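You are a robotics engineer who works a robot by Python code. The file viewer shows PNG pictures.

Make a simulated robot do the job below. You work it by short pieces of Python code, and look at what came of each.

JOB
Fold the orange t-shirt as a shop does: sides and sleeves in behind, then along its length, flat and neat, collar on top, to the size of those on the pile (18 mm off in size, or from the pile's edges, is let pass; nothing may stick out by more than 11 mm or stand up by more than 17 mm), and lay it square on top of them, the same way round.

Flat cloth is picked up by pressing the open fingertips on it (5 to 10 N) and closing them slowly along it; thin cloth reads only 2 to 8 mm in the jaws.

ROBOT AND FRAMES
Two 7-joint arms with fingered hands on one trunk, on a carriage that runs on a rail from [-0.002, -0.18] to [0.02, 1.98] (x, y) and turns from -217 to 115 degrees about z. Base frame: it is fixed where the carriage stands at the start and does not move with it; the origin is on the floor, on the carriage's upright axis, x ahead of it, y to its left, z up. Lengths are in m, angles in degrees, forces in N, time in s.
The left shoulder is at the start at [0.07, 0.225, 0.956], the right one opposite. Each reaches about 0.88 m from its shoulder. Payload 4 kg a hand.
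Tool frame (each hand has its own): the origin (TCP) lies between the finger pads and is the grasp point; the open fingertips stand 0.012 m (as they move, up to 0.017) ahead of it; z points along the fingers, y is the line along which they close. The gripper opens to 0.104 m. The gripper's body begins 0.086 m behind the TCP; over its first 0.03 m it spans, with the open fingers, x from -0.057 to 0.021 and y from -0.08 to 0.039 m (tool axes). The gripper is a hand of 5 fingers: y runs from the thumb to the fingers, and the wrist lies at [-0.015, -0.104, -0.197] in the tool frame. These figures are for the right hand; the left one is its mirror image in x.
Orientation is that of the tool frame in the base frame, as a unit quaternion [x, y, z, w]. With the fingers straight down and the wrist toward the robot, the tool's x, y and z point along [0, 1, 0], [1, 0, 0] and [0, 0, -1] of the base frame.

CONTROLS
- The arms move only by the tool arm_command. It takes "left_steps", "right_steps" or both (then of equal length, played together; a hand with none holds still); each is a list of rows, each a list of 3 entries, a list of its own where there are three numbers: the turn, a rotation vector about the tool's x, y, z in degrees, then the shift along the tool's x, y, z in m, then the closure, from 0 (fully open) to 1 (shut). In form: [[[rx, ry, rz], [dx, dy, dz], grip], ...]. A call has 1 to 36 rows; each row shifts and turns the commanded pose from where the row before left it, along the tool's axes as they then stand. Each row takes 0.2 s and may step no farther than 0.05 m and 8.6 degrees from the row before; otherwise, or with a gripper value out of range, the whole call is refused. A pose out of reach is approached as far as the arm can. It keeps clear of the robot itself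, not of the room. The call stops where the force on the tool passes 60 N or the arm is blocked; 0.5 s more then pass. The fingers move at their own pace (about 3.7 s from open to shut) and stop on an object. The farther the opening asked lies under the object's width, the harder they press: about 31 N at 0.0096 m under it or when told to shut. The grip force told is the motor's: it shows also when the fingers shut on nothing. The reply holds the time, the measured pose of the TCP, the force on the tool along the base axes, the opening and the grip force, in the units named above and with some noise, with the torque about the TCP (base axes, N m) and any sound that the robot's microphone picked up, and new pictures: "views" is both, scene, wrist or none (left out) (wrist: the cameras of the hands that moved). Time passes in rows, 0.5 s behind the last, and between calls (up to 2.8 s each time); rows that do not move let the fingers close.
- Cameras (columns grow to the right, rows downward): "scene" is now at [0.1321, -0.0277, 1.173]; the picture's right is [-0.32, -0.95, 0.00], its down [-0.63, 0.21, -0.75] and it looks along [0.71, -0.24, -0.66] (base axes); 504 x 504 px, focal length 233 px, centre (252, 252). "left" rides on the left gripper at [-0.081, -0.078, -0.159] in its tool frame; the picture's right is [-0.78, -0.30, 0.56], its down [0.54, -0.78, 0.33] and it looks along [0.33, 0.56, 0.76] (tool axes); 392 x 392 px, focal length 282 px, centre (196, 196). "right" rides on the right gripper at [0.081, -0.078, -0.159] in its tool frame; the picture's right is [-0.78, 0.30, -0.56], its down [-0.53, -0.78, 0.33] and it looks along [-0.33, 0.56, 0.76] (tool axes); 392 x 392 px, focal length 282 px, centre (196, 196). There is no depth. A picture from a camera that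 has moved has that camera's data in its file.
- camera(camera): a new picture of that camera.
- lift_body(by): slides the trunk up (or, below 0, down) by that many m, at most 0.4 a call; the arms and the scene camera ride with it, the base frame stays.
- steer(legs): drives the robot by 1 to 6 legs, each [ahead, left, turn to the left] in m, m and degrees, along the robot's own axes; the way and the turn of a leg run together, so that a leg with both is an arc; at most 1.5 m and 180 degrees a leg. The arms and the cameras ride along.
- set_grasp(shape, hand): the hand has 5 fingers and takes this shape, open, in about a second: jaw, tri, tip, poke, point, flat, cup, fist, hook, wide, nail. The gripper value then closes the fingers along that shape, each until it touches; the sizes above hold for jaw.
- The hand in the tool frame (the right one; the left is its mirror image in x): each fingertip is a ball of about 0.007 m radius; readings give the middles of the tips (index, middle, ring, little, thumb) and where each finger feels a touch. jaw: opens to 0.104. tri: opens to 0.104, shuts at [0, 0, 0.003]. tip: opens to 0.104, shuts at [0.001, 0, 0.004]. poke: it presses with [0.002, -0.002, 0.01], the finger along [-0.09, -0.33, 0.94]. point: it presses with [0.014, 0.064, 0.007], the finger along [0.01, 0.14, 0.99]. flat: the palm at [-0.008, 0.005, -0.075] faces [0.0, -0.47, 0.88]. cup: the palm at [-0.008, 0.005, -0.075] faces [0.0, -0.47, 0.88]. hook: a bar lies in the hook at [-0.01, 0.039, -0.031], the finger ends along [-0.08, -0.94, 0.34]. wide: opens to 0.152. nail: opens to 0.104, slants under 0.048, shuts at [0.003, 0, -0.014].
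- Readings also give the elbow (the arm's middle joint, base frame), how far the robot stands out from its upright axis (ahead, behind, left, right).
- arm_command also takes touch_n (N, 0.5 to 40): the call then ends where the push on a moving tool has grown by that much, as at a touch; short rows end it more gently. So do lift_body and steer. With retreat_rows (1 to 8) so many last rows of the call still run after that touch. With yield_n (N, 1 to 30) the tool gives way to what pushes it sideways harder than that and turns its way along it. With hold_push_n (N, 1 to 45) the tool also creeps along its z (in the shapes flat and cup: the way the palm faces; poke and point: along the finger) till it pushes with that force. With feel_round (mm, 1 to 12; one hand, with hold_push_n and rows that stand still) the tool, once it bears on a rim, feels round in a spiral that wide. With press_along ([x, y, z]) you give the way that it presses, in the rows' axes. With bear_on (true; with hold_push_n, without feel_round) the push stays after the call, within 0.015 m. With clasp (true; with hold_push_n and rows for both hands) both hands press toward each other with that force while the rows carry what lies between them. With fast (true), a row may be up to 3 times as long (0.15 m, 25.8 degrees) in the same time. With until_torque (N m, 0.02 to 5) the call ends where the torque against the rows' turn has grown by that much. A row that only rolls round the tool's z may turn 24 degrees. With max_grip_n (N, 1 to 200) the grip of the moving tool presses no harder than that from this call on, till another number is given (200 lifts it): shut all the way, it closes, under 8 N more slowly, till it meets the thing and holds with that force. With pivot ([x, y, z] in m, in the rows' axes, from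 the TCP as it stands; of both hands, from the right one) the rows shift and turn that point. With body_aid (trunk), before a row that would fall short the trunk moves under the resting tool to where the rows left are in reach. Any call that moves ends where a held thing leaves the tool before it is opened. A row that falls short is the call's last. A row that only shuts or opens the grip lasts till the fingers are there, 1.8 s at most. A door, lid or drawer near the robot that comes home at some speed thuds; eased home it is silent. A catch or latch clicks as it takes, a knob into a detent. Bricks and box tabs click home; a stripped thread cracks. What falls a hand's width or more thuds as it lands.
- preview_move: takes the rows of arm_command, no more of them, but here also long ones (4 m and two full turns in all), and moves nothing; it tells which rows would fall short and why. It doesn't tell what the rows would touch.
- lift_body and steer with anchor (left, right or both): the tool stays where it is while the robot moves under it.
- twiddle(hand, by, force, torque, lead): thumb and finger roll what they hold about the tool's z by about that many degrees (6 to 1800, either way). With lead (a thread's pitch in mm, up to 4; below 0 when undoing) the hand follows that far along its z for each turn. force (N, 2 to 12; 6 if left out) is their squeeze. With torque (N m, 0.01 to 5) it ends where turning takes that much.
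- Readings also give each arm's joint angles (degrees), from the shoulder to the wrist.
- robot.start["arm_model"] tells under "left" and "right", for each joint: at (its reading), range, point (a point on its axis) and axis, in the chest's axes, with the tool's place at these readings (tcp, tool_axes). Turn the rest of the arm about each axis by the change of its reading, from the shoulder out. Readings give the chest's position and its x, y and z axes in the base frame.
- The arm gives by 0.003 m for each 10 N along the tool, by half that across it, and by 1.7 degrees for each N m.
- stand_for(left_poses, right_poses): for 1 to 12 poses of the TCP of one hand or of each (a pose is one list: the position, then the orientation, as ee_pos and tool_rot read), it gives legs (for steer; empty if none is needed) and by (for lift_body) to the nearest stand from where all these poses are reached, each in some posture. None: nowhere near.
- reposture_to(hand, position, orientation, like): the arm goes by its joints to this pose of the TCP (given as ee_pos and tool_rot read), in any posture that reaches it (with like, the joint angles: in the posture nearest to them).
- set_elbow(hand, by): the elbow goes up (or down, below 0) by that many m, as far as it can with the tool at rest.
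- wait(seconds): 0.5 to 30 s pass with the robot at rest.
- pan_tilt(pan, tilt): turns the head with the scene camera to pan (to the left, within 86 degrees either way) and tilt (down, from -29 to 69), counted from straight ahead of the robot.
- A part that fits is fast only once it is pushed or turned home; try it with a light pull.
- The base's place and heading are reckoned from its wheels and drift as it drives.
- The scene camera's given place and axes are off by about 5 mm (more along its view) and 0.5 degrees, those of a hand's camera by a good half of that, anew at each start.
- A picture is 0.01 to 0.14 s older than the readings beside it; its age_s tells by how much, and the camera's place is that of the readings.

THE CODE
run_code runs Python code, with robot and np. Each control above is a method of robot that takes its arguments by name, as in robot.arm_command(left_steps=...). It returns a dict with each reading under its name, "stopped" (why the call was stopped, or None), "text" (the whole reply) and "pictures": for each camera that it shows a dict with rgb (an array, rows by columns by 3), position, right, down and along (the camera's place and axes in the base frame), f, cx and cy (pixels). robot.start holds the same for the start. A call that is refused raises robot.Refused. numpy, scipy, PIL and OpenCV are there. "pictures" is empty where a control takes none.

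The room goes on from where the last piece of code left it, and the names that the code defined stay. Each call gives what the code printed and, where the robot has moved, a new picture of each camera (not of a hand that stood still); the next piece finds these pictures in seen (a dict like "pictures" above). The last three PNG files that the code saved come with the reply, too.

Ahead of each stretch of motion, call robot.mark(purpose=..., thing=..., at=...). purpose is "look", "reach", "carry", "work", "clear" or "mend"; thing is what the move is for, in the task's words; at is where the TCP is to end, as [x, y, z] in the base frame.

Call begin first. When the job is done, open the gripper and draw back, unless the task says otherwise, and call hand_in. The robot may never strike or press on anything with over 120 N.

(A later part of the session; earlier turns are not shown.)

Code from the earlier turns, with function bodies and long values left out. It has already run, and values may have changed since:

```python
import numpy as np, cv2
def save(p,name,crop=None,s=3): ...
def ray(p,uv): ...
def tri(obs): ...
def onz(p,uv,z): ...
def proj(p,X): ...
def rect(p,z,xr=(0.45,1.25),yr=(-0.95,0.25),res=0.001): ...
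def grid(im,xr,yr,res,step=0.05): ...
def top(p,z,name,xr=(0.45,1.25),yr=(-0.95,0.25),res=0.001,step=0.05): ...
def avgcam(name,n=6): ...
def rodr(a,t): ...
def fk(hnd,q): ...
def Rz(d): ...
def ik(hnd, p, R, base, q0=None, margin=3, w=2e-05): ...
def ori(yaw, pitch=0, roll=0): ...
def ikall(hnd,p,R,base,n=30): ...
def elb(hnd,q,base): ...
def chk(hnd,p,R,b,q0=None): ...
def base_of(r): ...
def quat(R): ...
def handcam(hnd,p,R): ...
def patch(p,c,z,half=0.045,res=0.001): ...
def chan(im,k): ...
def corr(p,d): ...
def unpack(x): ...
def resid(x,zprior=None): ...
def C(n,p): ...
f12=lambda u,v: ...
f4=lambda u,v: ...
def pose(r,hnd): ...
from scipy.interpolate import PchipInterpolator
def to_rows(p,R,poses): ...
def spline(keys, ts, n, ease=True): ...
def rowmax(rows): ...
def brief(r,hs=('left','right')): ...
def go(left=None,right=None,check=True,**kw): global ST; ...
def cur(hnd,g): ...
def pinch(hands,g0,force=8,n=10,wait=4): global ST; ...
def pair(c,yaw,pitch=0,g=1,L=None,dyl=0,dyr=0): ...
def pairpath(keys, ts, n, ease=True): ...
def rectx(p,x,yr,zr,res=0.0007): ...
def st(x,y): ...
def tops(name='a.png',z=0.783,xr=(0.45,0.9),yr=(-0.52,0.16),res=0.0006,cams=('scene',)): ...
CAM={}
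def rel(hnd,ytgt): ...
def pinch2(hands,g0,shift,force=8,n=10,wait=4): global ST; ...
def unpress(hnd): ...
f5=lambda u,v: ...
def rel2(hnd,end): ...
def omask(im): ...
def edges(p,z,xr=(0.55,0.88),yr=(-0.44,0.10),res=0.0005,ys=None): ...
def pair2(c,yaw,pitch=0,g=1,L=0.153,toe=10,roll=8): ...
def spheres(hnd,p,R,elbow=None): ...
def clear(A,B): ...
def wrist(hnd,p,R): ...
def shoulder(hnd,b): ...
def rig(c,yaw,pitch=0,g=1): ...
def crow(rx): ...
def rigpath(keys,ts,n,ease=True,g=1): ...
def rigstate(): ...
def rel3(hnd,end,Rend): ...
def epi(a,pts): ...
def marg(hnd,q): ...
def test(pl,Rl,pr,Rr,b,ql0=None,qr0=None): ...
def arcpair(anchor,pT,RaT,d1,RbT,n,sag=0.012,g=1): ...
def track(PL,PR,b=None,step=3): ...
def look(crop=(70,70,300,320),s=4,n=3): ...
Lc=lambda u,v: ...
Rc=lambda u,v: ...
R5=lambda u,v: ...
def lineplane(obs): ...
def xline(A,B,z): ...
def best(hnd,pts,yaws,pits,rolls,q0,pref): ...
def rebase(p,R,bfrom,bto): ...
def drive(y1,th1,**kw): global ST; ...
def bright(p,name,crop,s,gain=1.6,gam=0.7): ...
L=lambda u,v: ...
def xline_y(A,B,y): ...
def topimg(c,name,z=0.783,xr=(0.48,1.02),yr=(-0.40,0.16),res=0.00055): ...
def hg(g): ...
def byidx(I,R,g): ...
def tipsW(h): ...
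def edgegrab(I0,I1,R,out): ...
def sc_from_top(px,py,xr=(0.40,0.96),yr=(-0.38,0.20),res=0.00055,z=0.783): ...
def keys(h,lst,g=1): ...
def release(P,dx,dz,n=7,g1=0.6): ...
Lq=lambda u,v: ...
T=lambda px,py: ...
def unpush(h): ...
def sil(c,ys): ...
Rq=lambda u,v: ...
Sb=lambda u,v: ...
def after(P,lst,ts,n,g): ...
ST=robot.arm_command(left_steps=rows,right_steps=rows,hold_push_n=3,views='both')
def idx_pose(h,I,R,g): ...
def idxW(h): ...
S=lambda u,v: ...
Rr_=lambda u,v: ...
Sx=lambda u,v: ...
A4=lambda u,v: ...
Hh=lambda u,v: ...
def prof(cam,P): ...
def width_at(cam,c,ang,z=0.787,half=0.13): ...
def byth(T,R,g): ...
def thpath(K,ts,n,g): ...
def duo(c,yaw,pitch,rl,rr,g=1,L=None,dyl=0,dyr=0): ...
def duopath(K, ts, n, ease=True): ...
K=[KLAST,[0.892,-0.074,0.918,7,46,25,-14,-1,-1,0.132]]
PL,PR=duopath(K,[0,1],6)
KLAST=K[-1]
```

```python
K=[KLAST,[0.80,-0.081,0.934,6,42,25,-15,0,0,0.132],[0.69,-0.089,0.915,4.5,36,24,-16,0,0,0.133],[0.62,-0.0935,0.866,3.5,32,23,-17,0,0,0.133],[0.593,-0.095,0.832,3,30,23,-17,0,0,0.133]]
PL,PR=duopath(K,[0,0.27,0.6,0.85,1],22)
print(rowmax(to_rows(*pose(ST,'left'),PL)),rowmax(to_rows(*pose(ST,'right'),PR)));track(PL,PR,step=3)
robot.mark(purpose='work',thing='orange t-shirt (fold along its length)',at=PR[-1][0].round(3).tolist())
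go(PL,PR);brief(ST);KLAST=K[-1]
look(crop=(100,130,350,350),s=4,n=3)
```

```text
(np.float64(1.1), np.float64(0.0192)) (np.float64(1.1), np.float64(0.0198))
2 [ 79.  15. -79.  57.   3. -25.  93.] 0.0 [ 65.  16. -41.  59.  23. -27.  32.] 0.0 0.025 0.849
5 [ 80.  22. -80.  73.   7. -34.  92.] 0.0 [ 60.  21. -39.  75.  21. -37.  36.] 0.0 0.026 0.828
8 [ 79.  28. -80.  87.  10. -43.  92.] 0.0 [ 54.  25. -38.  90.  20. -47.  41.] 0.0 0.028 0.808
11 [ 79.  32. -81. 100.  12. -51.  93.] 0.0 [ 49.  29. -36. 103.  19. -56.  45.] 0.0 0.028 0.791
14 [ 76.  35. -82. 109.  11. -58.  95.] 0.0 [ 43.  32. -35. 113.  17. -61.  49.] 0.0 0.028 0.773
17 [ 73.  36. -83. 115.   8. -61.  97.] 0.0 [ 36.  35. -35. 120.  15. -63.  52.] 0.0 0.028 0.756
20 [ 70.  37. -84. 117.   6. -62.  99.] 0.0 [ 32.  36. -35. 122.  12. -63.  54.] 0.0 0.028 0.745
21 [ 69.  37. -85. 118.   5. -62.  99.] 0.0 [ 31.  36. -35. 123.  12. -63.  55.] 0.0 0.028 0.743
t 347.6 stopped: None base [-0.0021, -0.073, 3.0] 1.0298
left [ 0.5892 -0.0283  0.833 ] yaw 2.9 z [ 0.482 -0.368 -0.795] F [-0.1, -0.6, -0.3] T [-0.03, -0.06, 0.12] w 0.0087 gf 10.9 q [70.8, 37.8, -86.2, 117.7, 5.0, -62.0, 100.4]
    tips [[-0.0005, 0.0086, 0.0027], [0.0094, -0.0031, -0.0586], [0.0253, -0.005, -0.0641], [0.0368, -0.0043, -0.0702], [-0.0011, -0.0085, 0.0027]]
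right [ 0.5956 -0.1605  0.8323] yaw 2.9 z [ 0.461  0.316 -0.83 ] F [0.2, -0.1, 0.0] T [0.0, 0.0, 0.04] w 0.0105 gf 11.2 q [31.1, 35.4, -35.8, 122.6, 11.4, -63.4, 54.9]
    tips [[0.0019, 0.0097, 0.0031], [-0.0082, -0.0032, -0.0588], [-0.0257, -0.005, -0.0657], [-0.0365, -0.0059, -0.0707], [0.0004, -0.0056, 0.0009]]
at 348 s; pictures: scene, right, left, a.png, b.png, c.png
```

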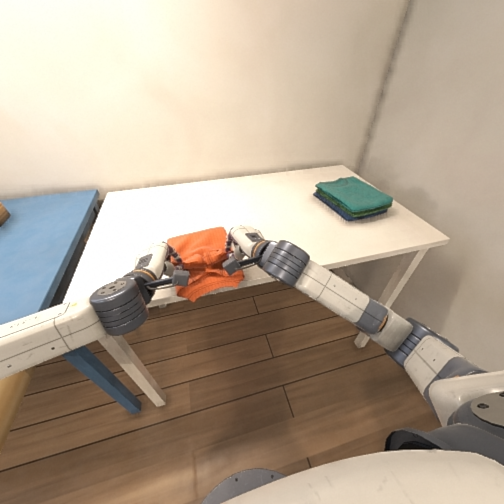

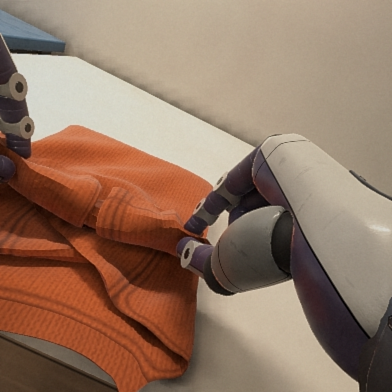

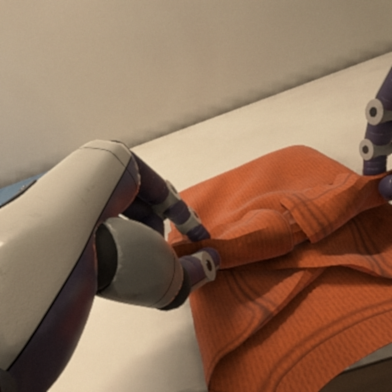

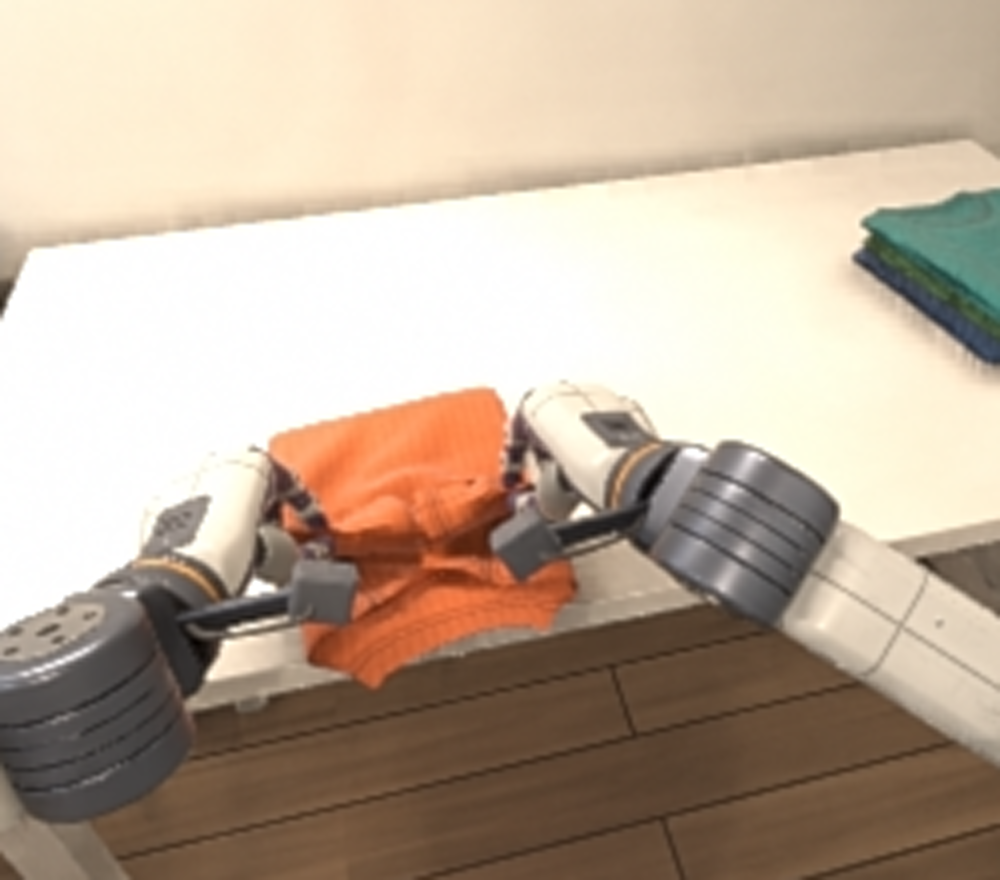

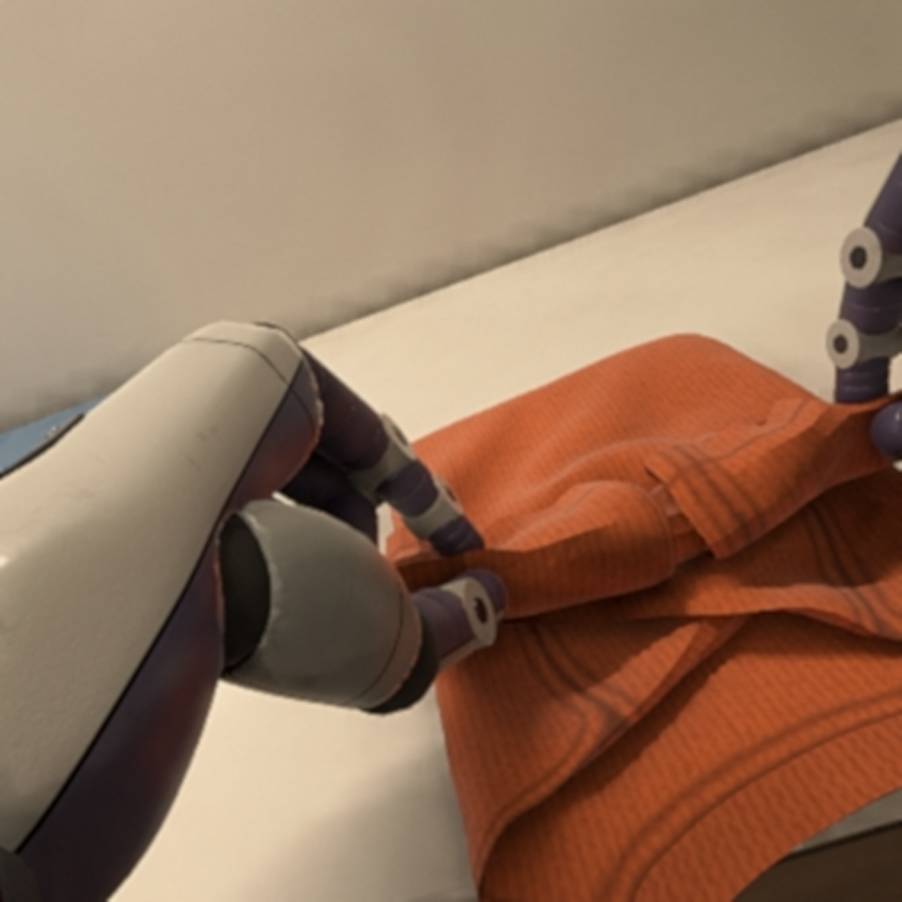

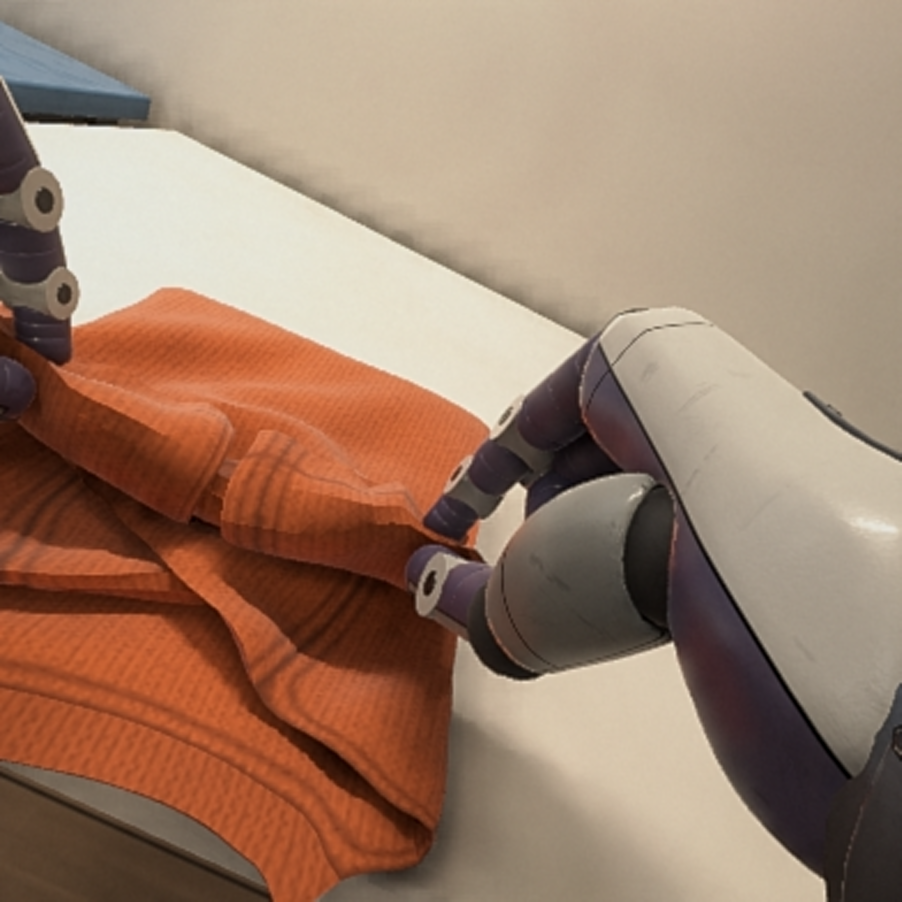

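```python
A4=lambda u,v:(100+(u+.5)/4-.5,130+(v+.5)/4-.5)
print('foldR',tri([(CAM['scene'],A4(492,388)),(CAM['left'],Hh(700,335))]))
print('foldL',tri([(CAM['scene'],A4(273,437)),(CAM['right'],Hh(165,289))]))
for c,f in (('scene','a.png'),('left','b.png'),('right','c.png')): topimg(c,f,z=0.795,xr=(0.46,0.84),yr=(-0.28,0.08),res=0.0004)
def farline(cam,z,ys,x0=0.70,x1=0.90):
    out=[]
    for y in ys:
        xs=np.arange(x0,x1,0.0005);v=prof(cam,np.c_[xs,np.full_like(xs,y),np.full_like(xs,z)])
        m=(v[:,0]/(v[:,2]+5))>1.7
        j=np.argmin(m) if m[0] else 0;out.append(round(xs[j],4))
    return out
ys=[-0.01,-0.03,-0.06,-0.09,-0.12,-0.15,-0.165]
for z in (0.79,0.80,0.81):
    for c in ('scene','left','right'): print(z,c,farline(CAM[c],z,ys))
print([CAM[c]['position'].round(3) for c in CAM])
```

```text
foldR (array([ 0.75785591, -0.17030073,  0.80478912]), [np.float64(0.001404123805047078), np.float64(0.0014041238050468716)])
foldL (array([0.73578159, 0.00555217, 0.80708008]), [np.float64(0.003093609954852053), np.float64(0.0030936099548517287)])
0.79 scene [np.float64(0.7), np.float64(0.7695), np.float64(0.7735), np.float64(0.7765), np.float64(0.7805), np.float64(0.7825), np.float64(0.781)]
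0.79 left [np.float64(0.7), np.float64(0.7905), np.float64(0.7945), np.float64(0.7975), np.float64(0.803), np.float64(0.806), np.float64(0.8045)]
0.79 right [np.float64(0.784), np.float64(0.7865), np.float64(0.791), np.float64(0.795), np.float64(0.801), np.float64(0.8), np.float64(0.7)]
0.8 scene [np.float64(0.752), np.float64(0.7555), np.float64(0.7595), np.float64(0.7625), np.float64(0.7665), np.float64(0.7685), np.float64(0.7665)]
0.8 left [np.float64(0.7), np.float64(0.7675), np.float64(0.7715), np.float64(0.775), np.float64(0.7805), np.float64(0.782), np.float64(0.779)]
0.8 right [np.float64(0.7585), np.float64(0.7635), np.float64(0.7675), np.float64(0.771), np.float64(0.777), np.float64(0.7765), np.float64(0.7)]
0.81 scene [np.float64(0.738), np.float64(0.7415), np.float64(0.745), np.float64(0.7485), np.float64(0.7525), np.float64(0.7545), np.float64(0.751)]
0.81 left [np.float64(0.7), np.float64(0.7445), np.float64(0.749), np.float64(0.7525), np.float64(0.758), np.float64(0.7575), np.float64(0.7465)]
0.81 right [np.float64(0.7345), np.float64(0.739), np.float64(0.7435), np.float64(0.747), np.float64(0.7535), np.float64(0.752), np.float64(0.7)]
[array([ 0.128, -0.092,  1.254]), array([ 0.437, -0.047,  0.946]), array([ 0.437, -0.137,  0.943])]
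at 348 s; pictures: a.png, b.png, c.png
```

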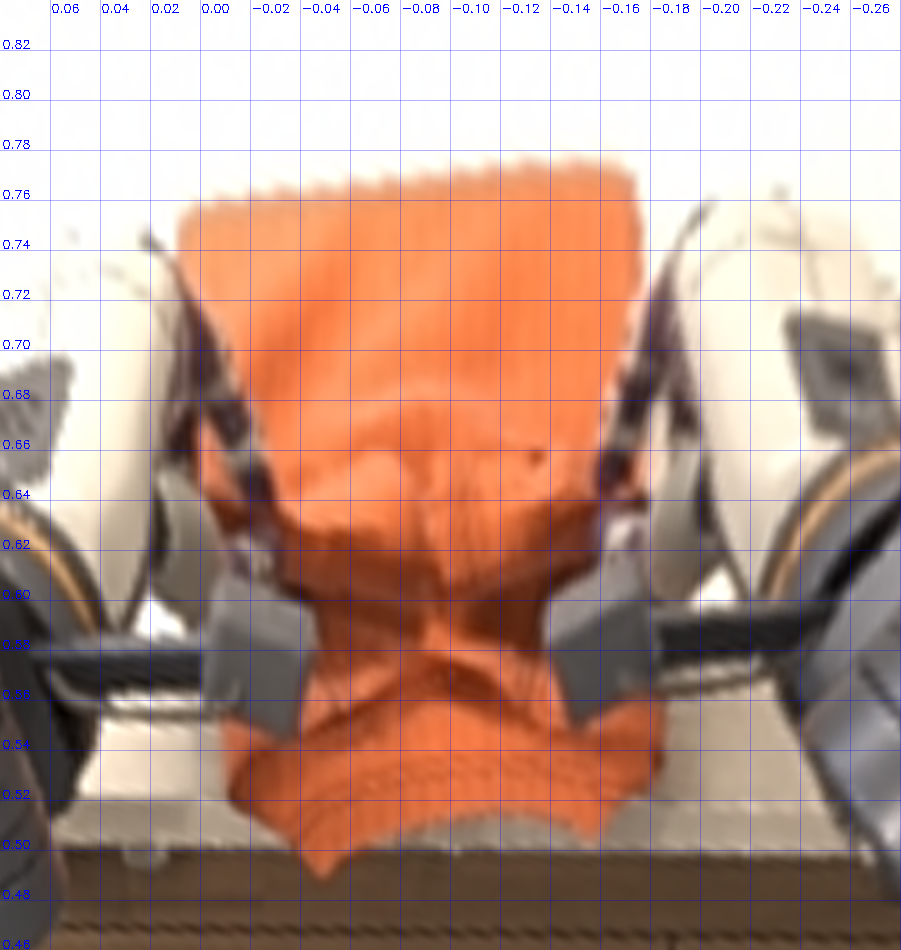

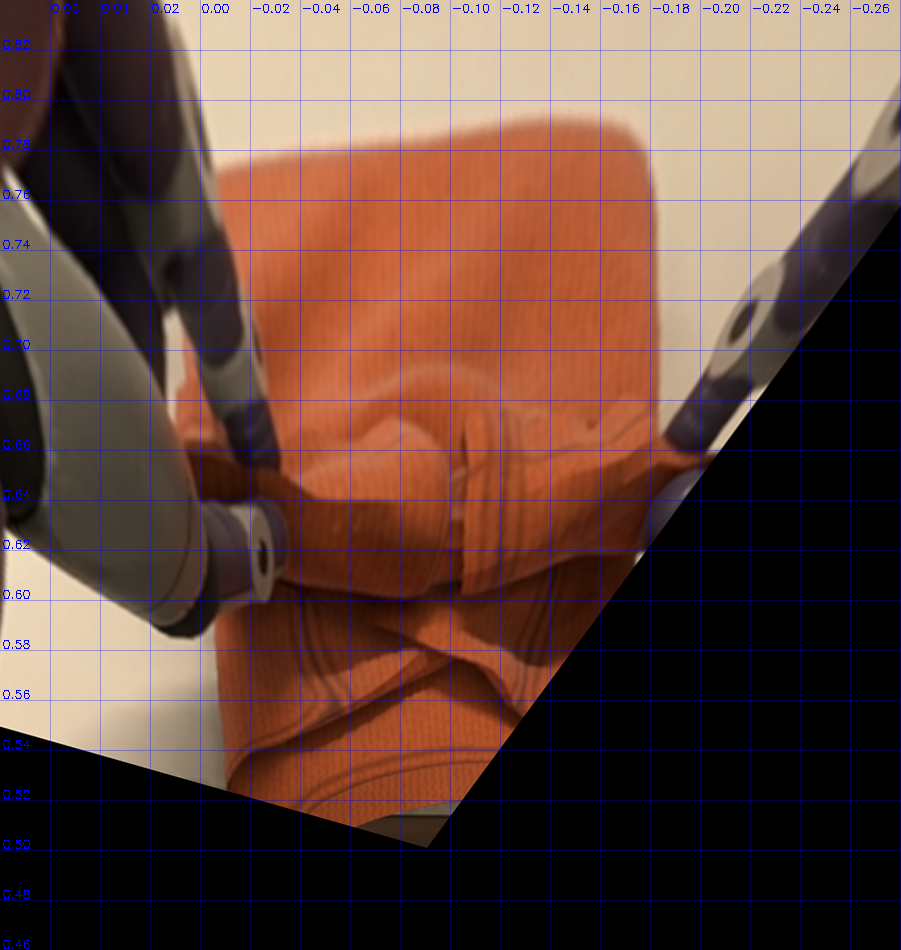

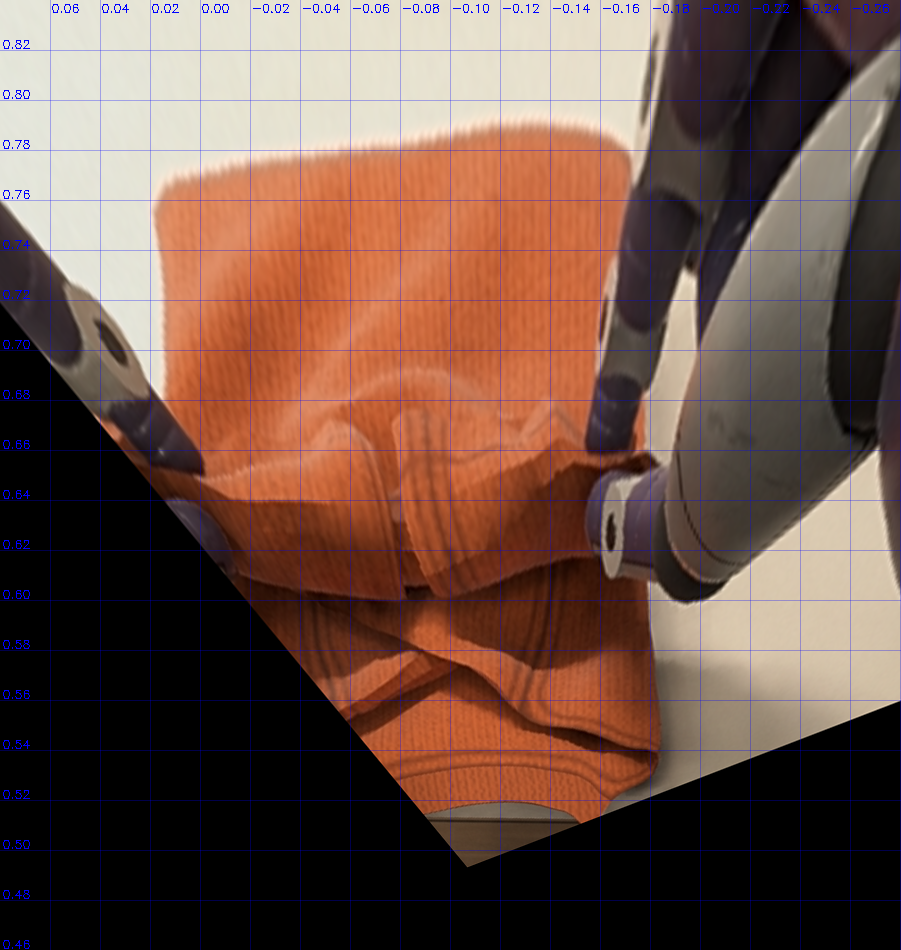

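```python
K=[KLAST,[0.577,-0.098,0.814,1.5,28,23,-17,1,1,0.134]]
PL,PR=duopath(K,[0,1],4)
def rel(P,roll,yaw):
    p,R,_=P[-1];I0=p+R@np.array([0,0.009,0.003]);out=[]
    Kk=PchipInterpolator([0,0.35,1],np.array([[*I0,28,1.0],[*(I0+[0.008,0,0.012]),16,0.8],[*(I0+[0.040,0.002,0.020]),-6,0.5]]))
    for w in np.linspace(0,1,11)[1:]:
        k=Kk(w);out.append(byidx(k[:3],ori(yaw,k[3],roll),k[4]))
    return out
PL+=rel(PL,23,2.5);PR+=rel(PR,-17,2.5)
for p,R,g in PL[3:]: print((p+R@[0,hg(g),0.004]).round(3),(p+R@[0,-hg(g),0.003]).round(3),round(g,2))
track(PL,PR,step=3)
```

```text
[ 0.583 -0.032  0.814] [ 0.57  -0.032  0.808] 1
[ 0.586 -0.032  0.82 ] [ 0.567 -0.032  0.812] 0.94
[ 0.588 -0.032  0.824] [ 0.563 -0.032  0.815] 0.88
[ 0.591 -0.032  0.827] [ 0.56  -0.033  0.818] 0.83
[ 0.594 -0.032  0.829] [ 0.557 -0.033  0.82 ] 0.77
[ 0.598 -0.032  0.831] [ 0.555 -0.033  0.823] 0.72
[ 0.602 -0.031  0.832] [ 0.554 -0.033  0.827] 0.68
[ 0.607 -0.031  0.834] [ 0.554 -0.033  0.831] 0.63
[ 0.612 -0.031  0.835] [ 0.554 -0.033  0.835] 0.58
[ 0.618 -0.03   0.836] [ 0.556 -0.033  0.839] 0.54
[ 0.625 -0.03   0.836] [ 0.558 -0.032  0.844] 0.5
2 [ 70.  38. -87. 119.   5. -63. 101.] 0.0 [ 28.  37. -36. 125.  11. -64.  56.] 0.0 0.028 0.74
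5 [ 73.  37. -86. 118.  18. -63.  98.] 0.0 [ 33.  36. -35. 124.  20. -72.  55.] 0.0 0.029 0.751
8 [ 78.  36. -84. 114.  35. -64.  92.] 0.0 [ 40.  34. -34. 119.  31. -82.  53.] 0.0 0.029 0.768
11 [ 81.  34. -81. 107.  52. -65.  84.] 0.0 [ 47.  31. -34. 112.  40. -90.  51.] 0.0 0.029 0.786
13 [ 82.  32. -80. 100.  62. -67.  79.] 0.0 [ 51.  28. -34. 105.  45. -95.  50.] 0.0 0.029 0.8
at 348 s; pictures: none, as the robot has not moved
```

```python
robot.mark(purpose='work',thing='orange t-shirt (lay the hem on the shoulders)',at=PR[-1][0].round(3).tolist())
go(PL,PR);brief(ST)
look(crop=(100,130,350,350),s=4,n=3)
```

```text
t 351.2 stopped: None base [-0.0021, -0.073, 3.0] 1.0283
left [ 0.5913 -0.0296  0.8432] yaw 2.6 z [-0.081 -0.393 -0.916] F [0.0, -0.2, 0.0] T [0.01, -0.01, 0.04] w 0.0501 gf 0.0 q [84.1, 32.4, -82.2, 99.9, 63.0, -65.6, 79.5]
    tips [[0.0001, 0.0334, 0.004], [0.0092, -0.0036, -0.0469], [0.0245, -0.0074, -0.0546], [0.0353, -0.0087, -0.0622], [-0.0006, -0.0348, 0.0028]]
right [ 0.5956 -0.1643  0.843 ] yaw 2.6 z [-0.109  0.282 -0.953] F [0.3, -0.1, -0.2] T [-0.02, 0.03, 0.04] w 0.0498 gf 0.0 q [52.1, 28.7, -34.9, 104.2, 45.5, -94.3, 50.3]
    tips [[0.0, 0.0334, 0.0036], [-0.0088, -0.0041, -0.0463], [-0.0253, -0.0076, -0.0546], [-0.0368, -0.0077, -0.0621], [0.0006, -0.0323, 0.0031]]
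at 351 s; pictures: scene, right, left, a.png, b.png, c.png
```

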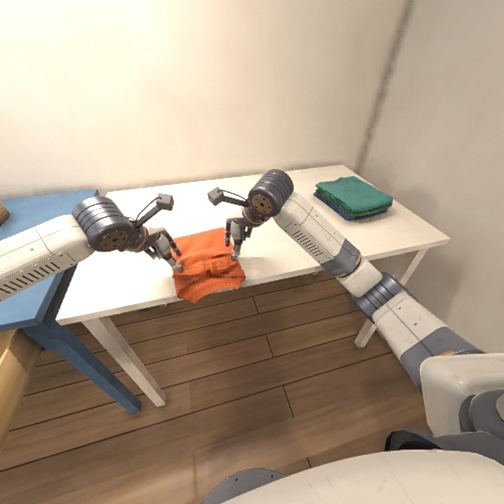

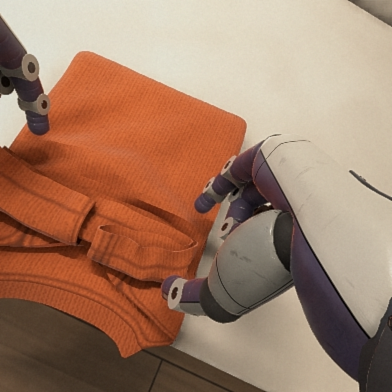

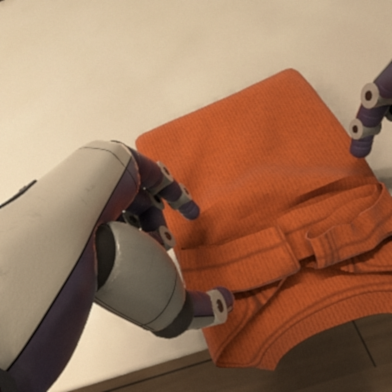

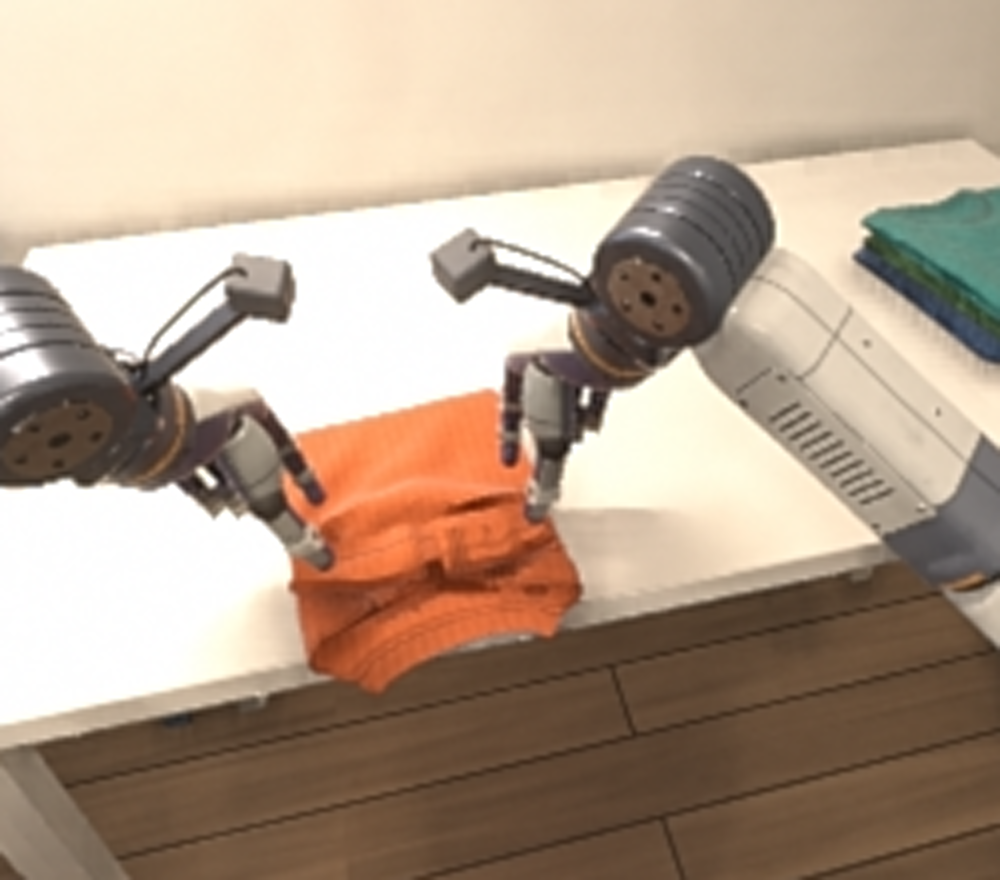

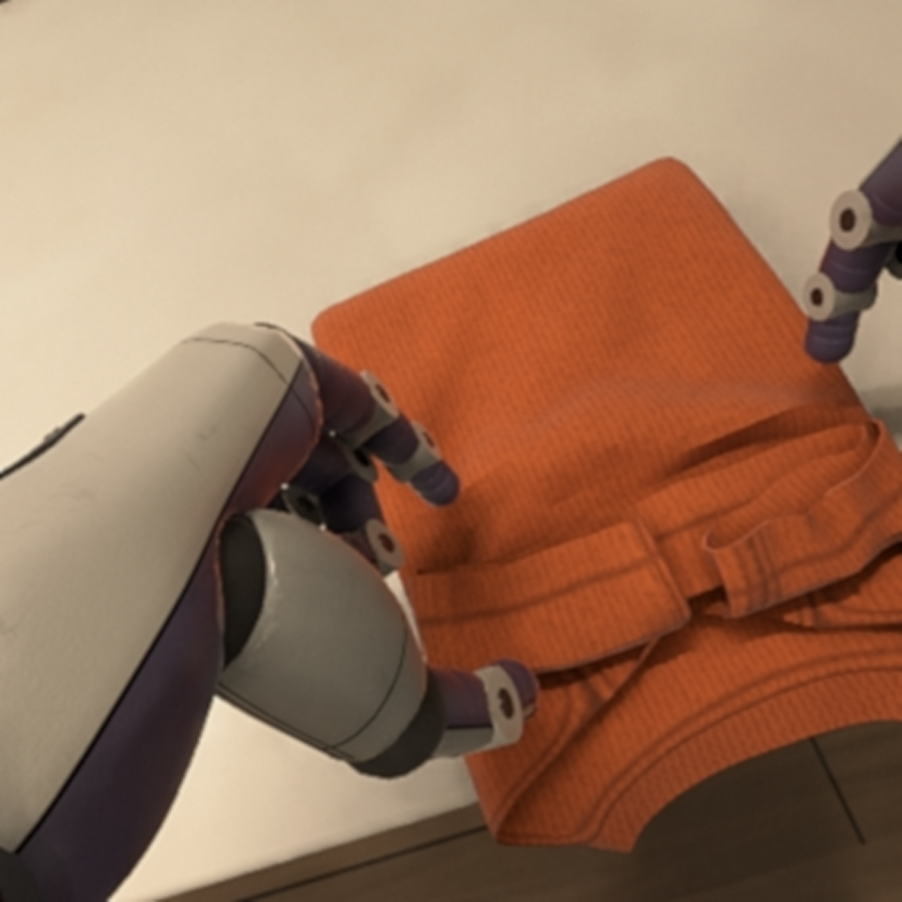

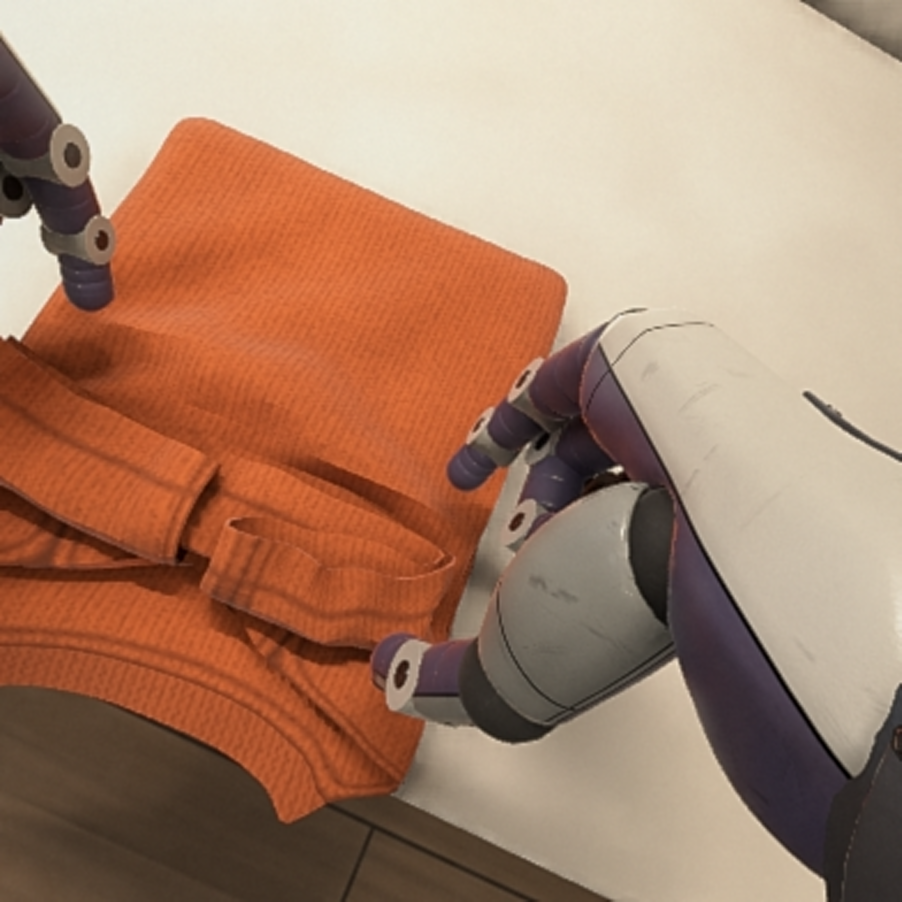

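```python
for c,f in (('left','b.png'),('right','c.png')): topimg(c,f,z=0.80,xr=(0.46,0.80),yr=(-0.25,0.06),res=0.00035)
for nm,a,b in [('Lflap tail inner',(640,522),(217,463)),('Lflap apex inner',(686,622),(176,562)),('Rflap tail inner',(704,545),(229,520)),('Rflap apex inner',(732,615),(202,590)),('R tail outer',(877,423),(451,560)),('foldR',(672,158),(562,277)),('foldL',(314,322),(187,119)),('L tail outer',(404,570),(11,337))]:
    X,e=tri([(CAM['left'],Hh(*a)),(CAM['right'],Hh(*b))]);print(nm,X.round(4),np.round(e,4))
print([CAM[c]['position'].round(3) for c in CAM])
for z in (0.78,0.785): print(onz(CAM['left'],Hh(497,838),z).round(3),onz(CAM['left'],Hh(632,852),z).round(3),onz(CAM['right'],Hh(400,788),z).round(3),onz(CAM['right'],Hh(283,824),z).round(3))
```

```text
Lflap tail inner [ 0.5969 -0.0865  0.8178] [0.0001 0.0001]
Lflap apex inner [ 0.5657 -0.0896  0.8036] [0.0002 0.0002]
Rflap tail inner [ 0.5815 -0.1002  0.8228] [0.0008 0.0008]
Rflap apex inner [ 0.5616 -0.1022  0.8093] [0.0008 0.0008]
R tail outer [ 0.603  -0.1694  0.8173] [0.0003 0.0003]
foldR [ 0.7512 -0.1677  0.808 ] [0.0002 0.0002]
foldL [0.7285 0.0043 0.8091] [0.0012 0.0012]
L tail outer [ 0.6073 -0.0075  0.8129] [0.0015 0.0015]
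[array([ 0.128, -0.092,  1.252]), array([ 0.536, -0.044,  1.024]), array([ 0.53 , -0.135,  1.025])]
[ 0.523 -0.009  0.78 ] [ 0.509 -0.049  0.78 ] [ 0.534 -0.19   0.78 ] [ 0.511 -0.158  0.78 ]
[ 0.524 -0.01   0.785] [ 0.509 -0.049  0.785] [ 0.534 -0.189  0.785] [ 0.511 -0.158  0.785]
at 351 s; pictures: b.png, c.png
```

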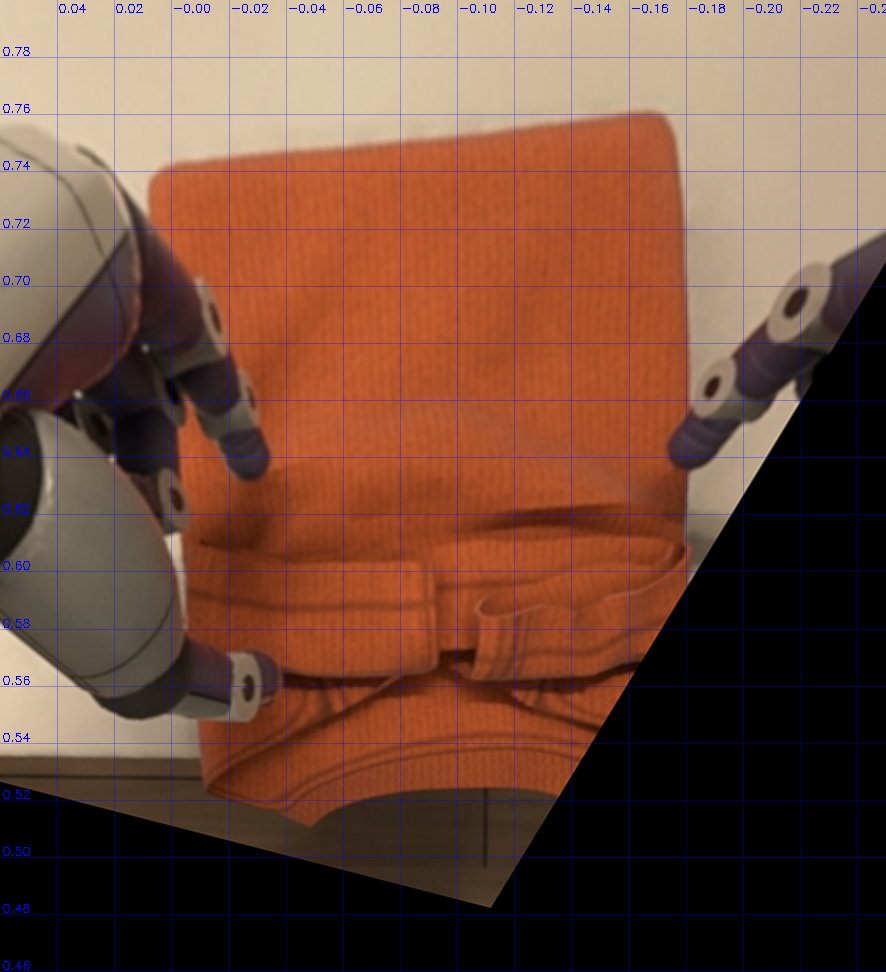

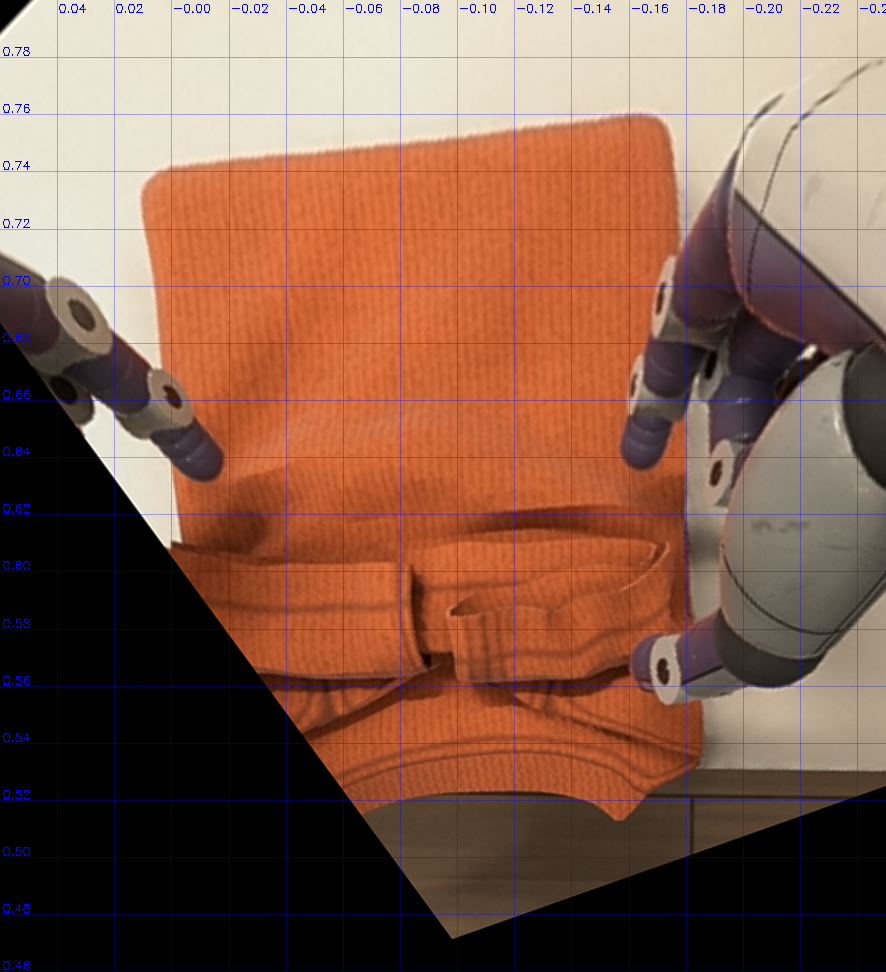

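```python
def ipath(K,ts,n,ease=True):
    # rows: ix,iy,iz,yaw,pitch,roll,g
    u_=np.linspace(0,1,n+1)[1:]
    if ease: u_=0.5*u_+0.5*(3*u_**2-2*u_**3)
    Kk=PchipInterpolator(ts,np.array(K,float))(u_)
    return [byidx(k[:3],ori(*k[3:6]),k[6]) for k in Kk]
il,ir=idxW('left'),idxW('right');print(il,ir)
PL=ipath([[*il,2.6,-6,23,0.5],[0.622,-0.033,0.812,2.5,-9,23,0.5],[0.608,-0.034,0.8065,2.5,-10,23,0.5],[0.57,-0.036,0.8065,2.5,-10,23,0.5],[0.528,-0.037,0.805,2.5,-10,23,0.5]],[0,0.22,0.36,0.65,1],15)
PR=ipath([[*ir,2.6,-6,-17,0.5],[0.624,-0.159,0.812,2.5,-9,-18,0.5],[0.610,-0.158,0.8065,2.5,-10,-18,0.5],[0.57,-0.160,0.8065,2.5,-10,-18,0.5],[0.528,-0.162,0.805,2.5,-10,-18,0.5]],[0,0.22,0.36,0.65,1],15)
track(PL,PR,step=3)
robot.mark(purpose='work',thing='orange t-shirt (smooth the hem out)',at=PR[-1][0].round(3).tolist())
go(PL,PR);brief(ST)
look(crop=(100,130,350,350),s=4,n=3)
```

```text
[ 0.62413993 -0.02955045  0.83591259] [ 0.62840453 -0.16179497  0.83620972]
2 [ 83.  32. -83.  98.  64. -65.  79.] 0.0 [ 50.  29. -35. 103.  46. -94.  51.] 0.0 0.028 0.795
5 [ 82.  32. -83. 101.  64. -66.  81.] 0.0 [ 48.  29. -35. 106.  47. -95.  52.] 0.0 0.025 0.788
8 [ 82.  34. -83. 108.  62. -68.  86.] 0.0 [ 45.  31. -34. 114.  47. -97.  56.] 0.0 0.025 0.78
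11 [ 81.  36. -84. 114.  60. -69.  90.] 0.0 [ 43.  33. -33. 119.  48. -99.  59.] 0.0 0.025 0.774
14 [ 81.  37. -84. 118.  59. -71.  93.] 0.0 [  41.   34.  -33.  123.   48. -100.   61.] 0.0 0.026 0.771
t 354.6 stopped: None base [-0.0021, -0.073, 3.0] 1.0285
left [ 0.4957 -0.0374  0.8142] yaw 2.6 z [-0.14  -0.397 -0.907] F [-0.1, -0.2, -0.5] T [-0.02, -0.05, 0.04] w 0.0501 gf 0.0 q [80.5, 36.9, -83.4, 117.5, 58.4, -70.9, 92.5]
    tips [[0.0001, 0.0334, 0.004], [0.0092, -0.0036, -0.0469], [0.0245, -0.0074, -0.0546], [0.0353, -0.0087, -0.0622], [-0.0006, -0.0348, 0.0028]]
right [ 0.4961 -0.164   0.8148] yaw 2.3 z [-0.176  0.306 -0.936] F [0.1, -0.2, -0.1] T [0.02, 0.01, 0.03] w 0.0501 gf 0.1 q [41.3, 33.4, -32.7, 122.7, 47.5, -99.9, 60.7]
    tips [[0.0, 0.0334, 0.0036], [-0.0088, -0.0041, -0.0463], [-0.0253, -0.0076, -0.0546], [-0.0368, -0.0077, -0.0621], [0.0006, -0.0323, 0.0031]]
at 355 s; pictures: scene, right, left, a.png, b.png, c.png
```

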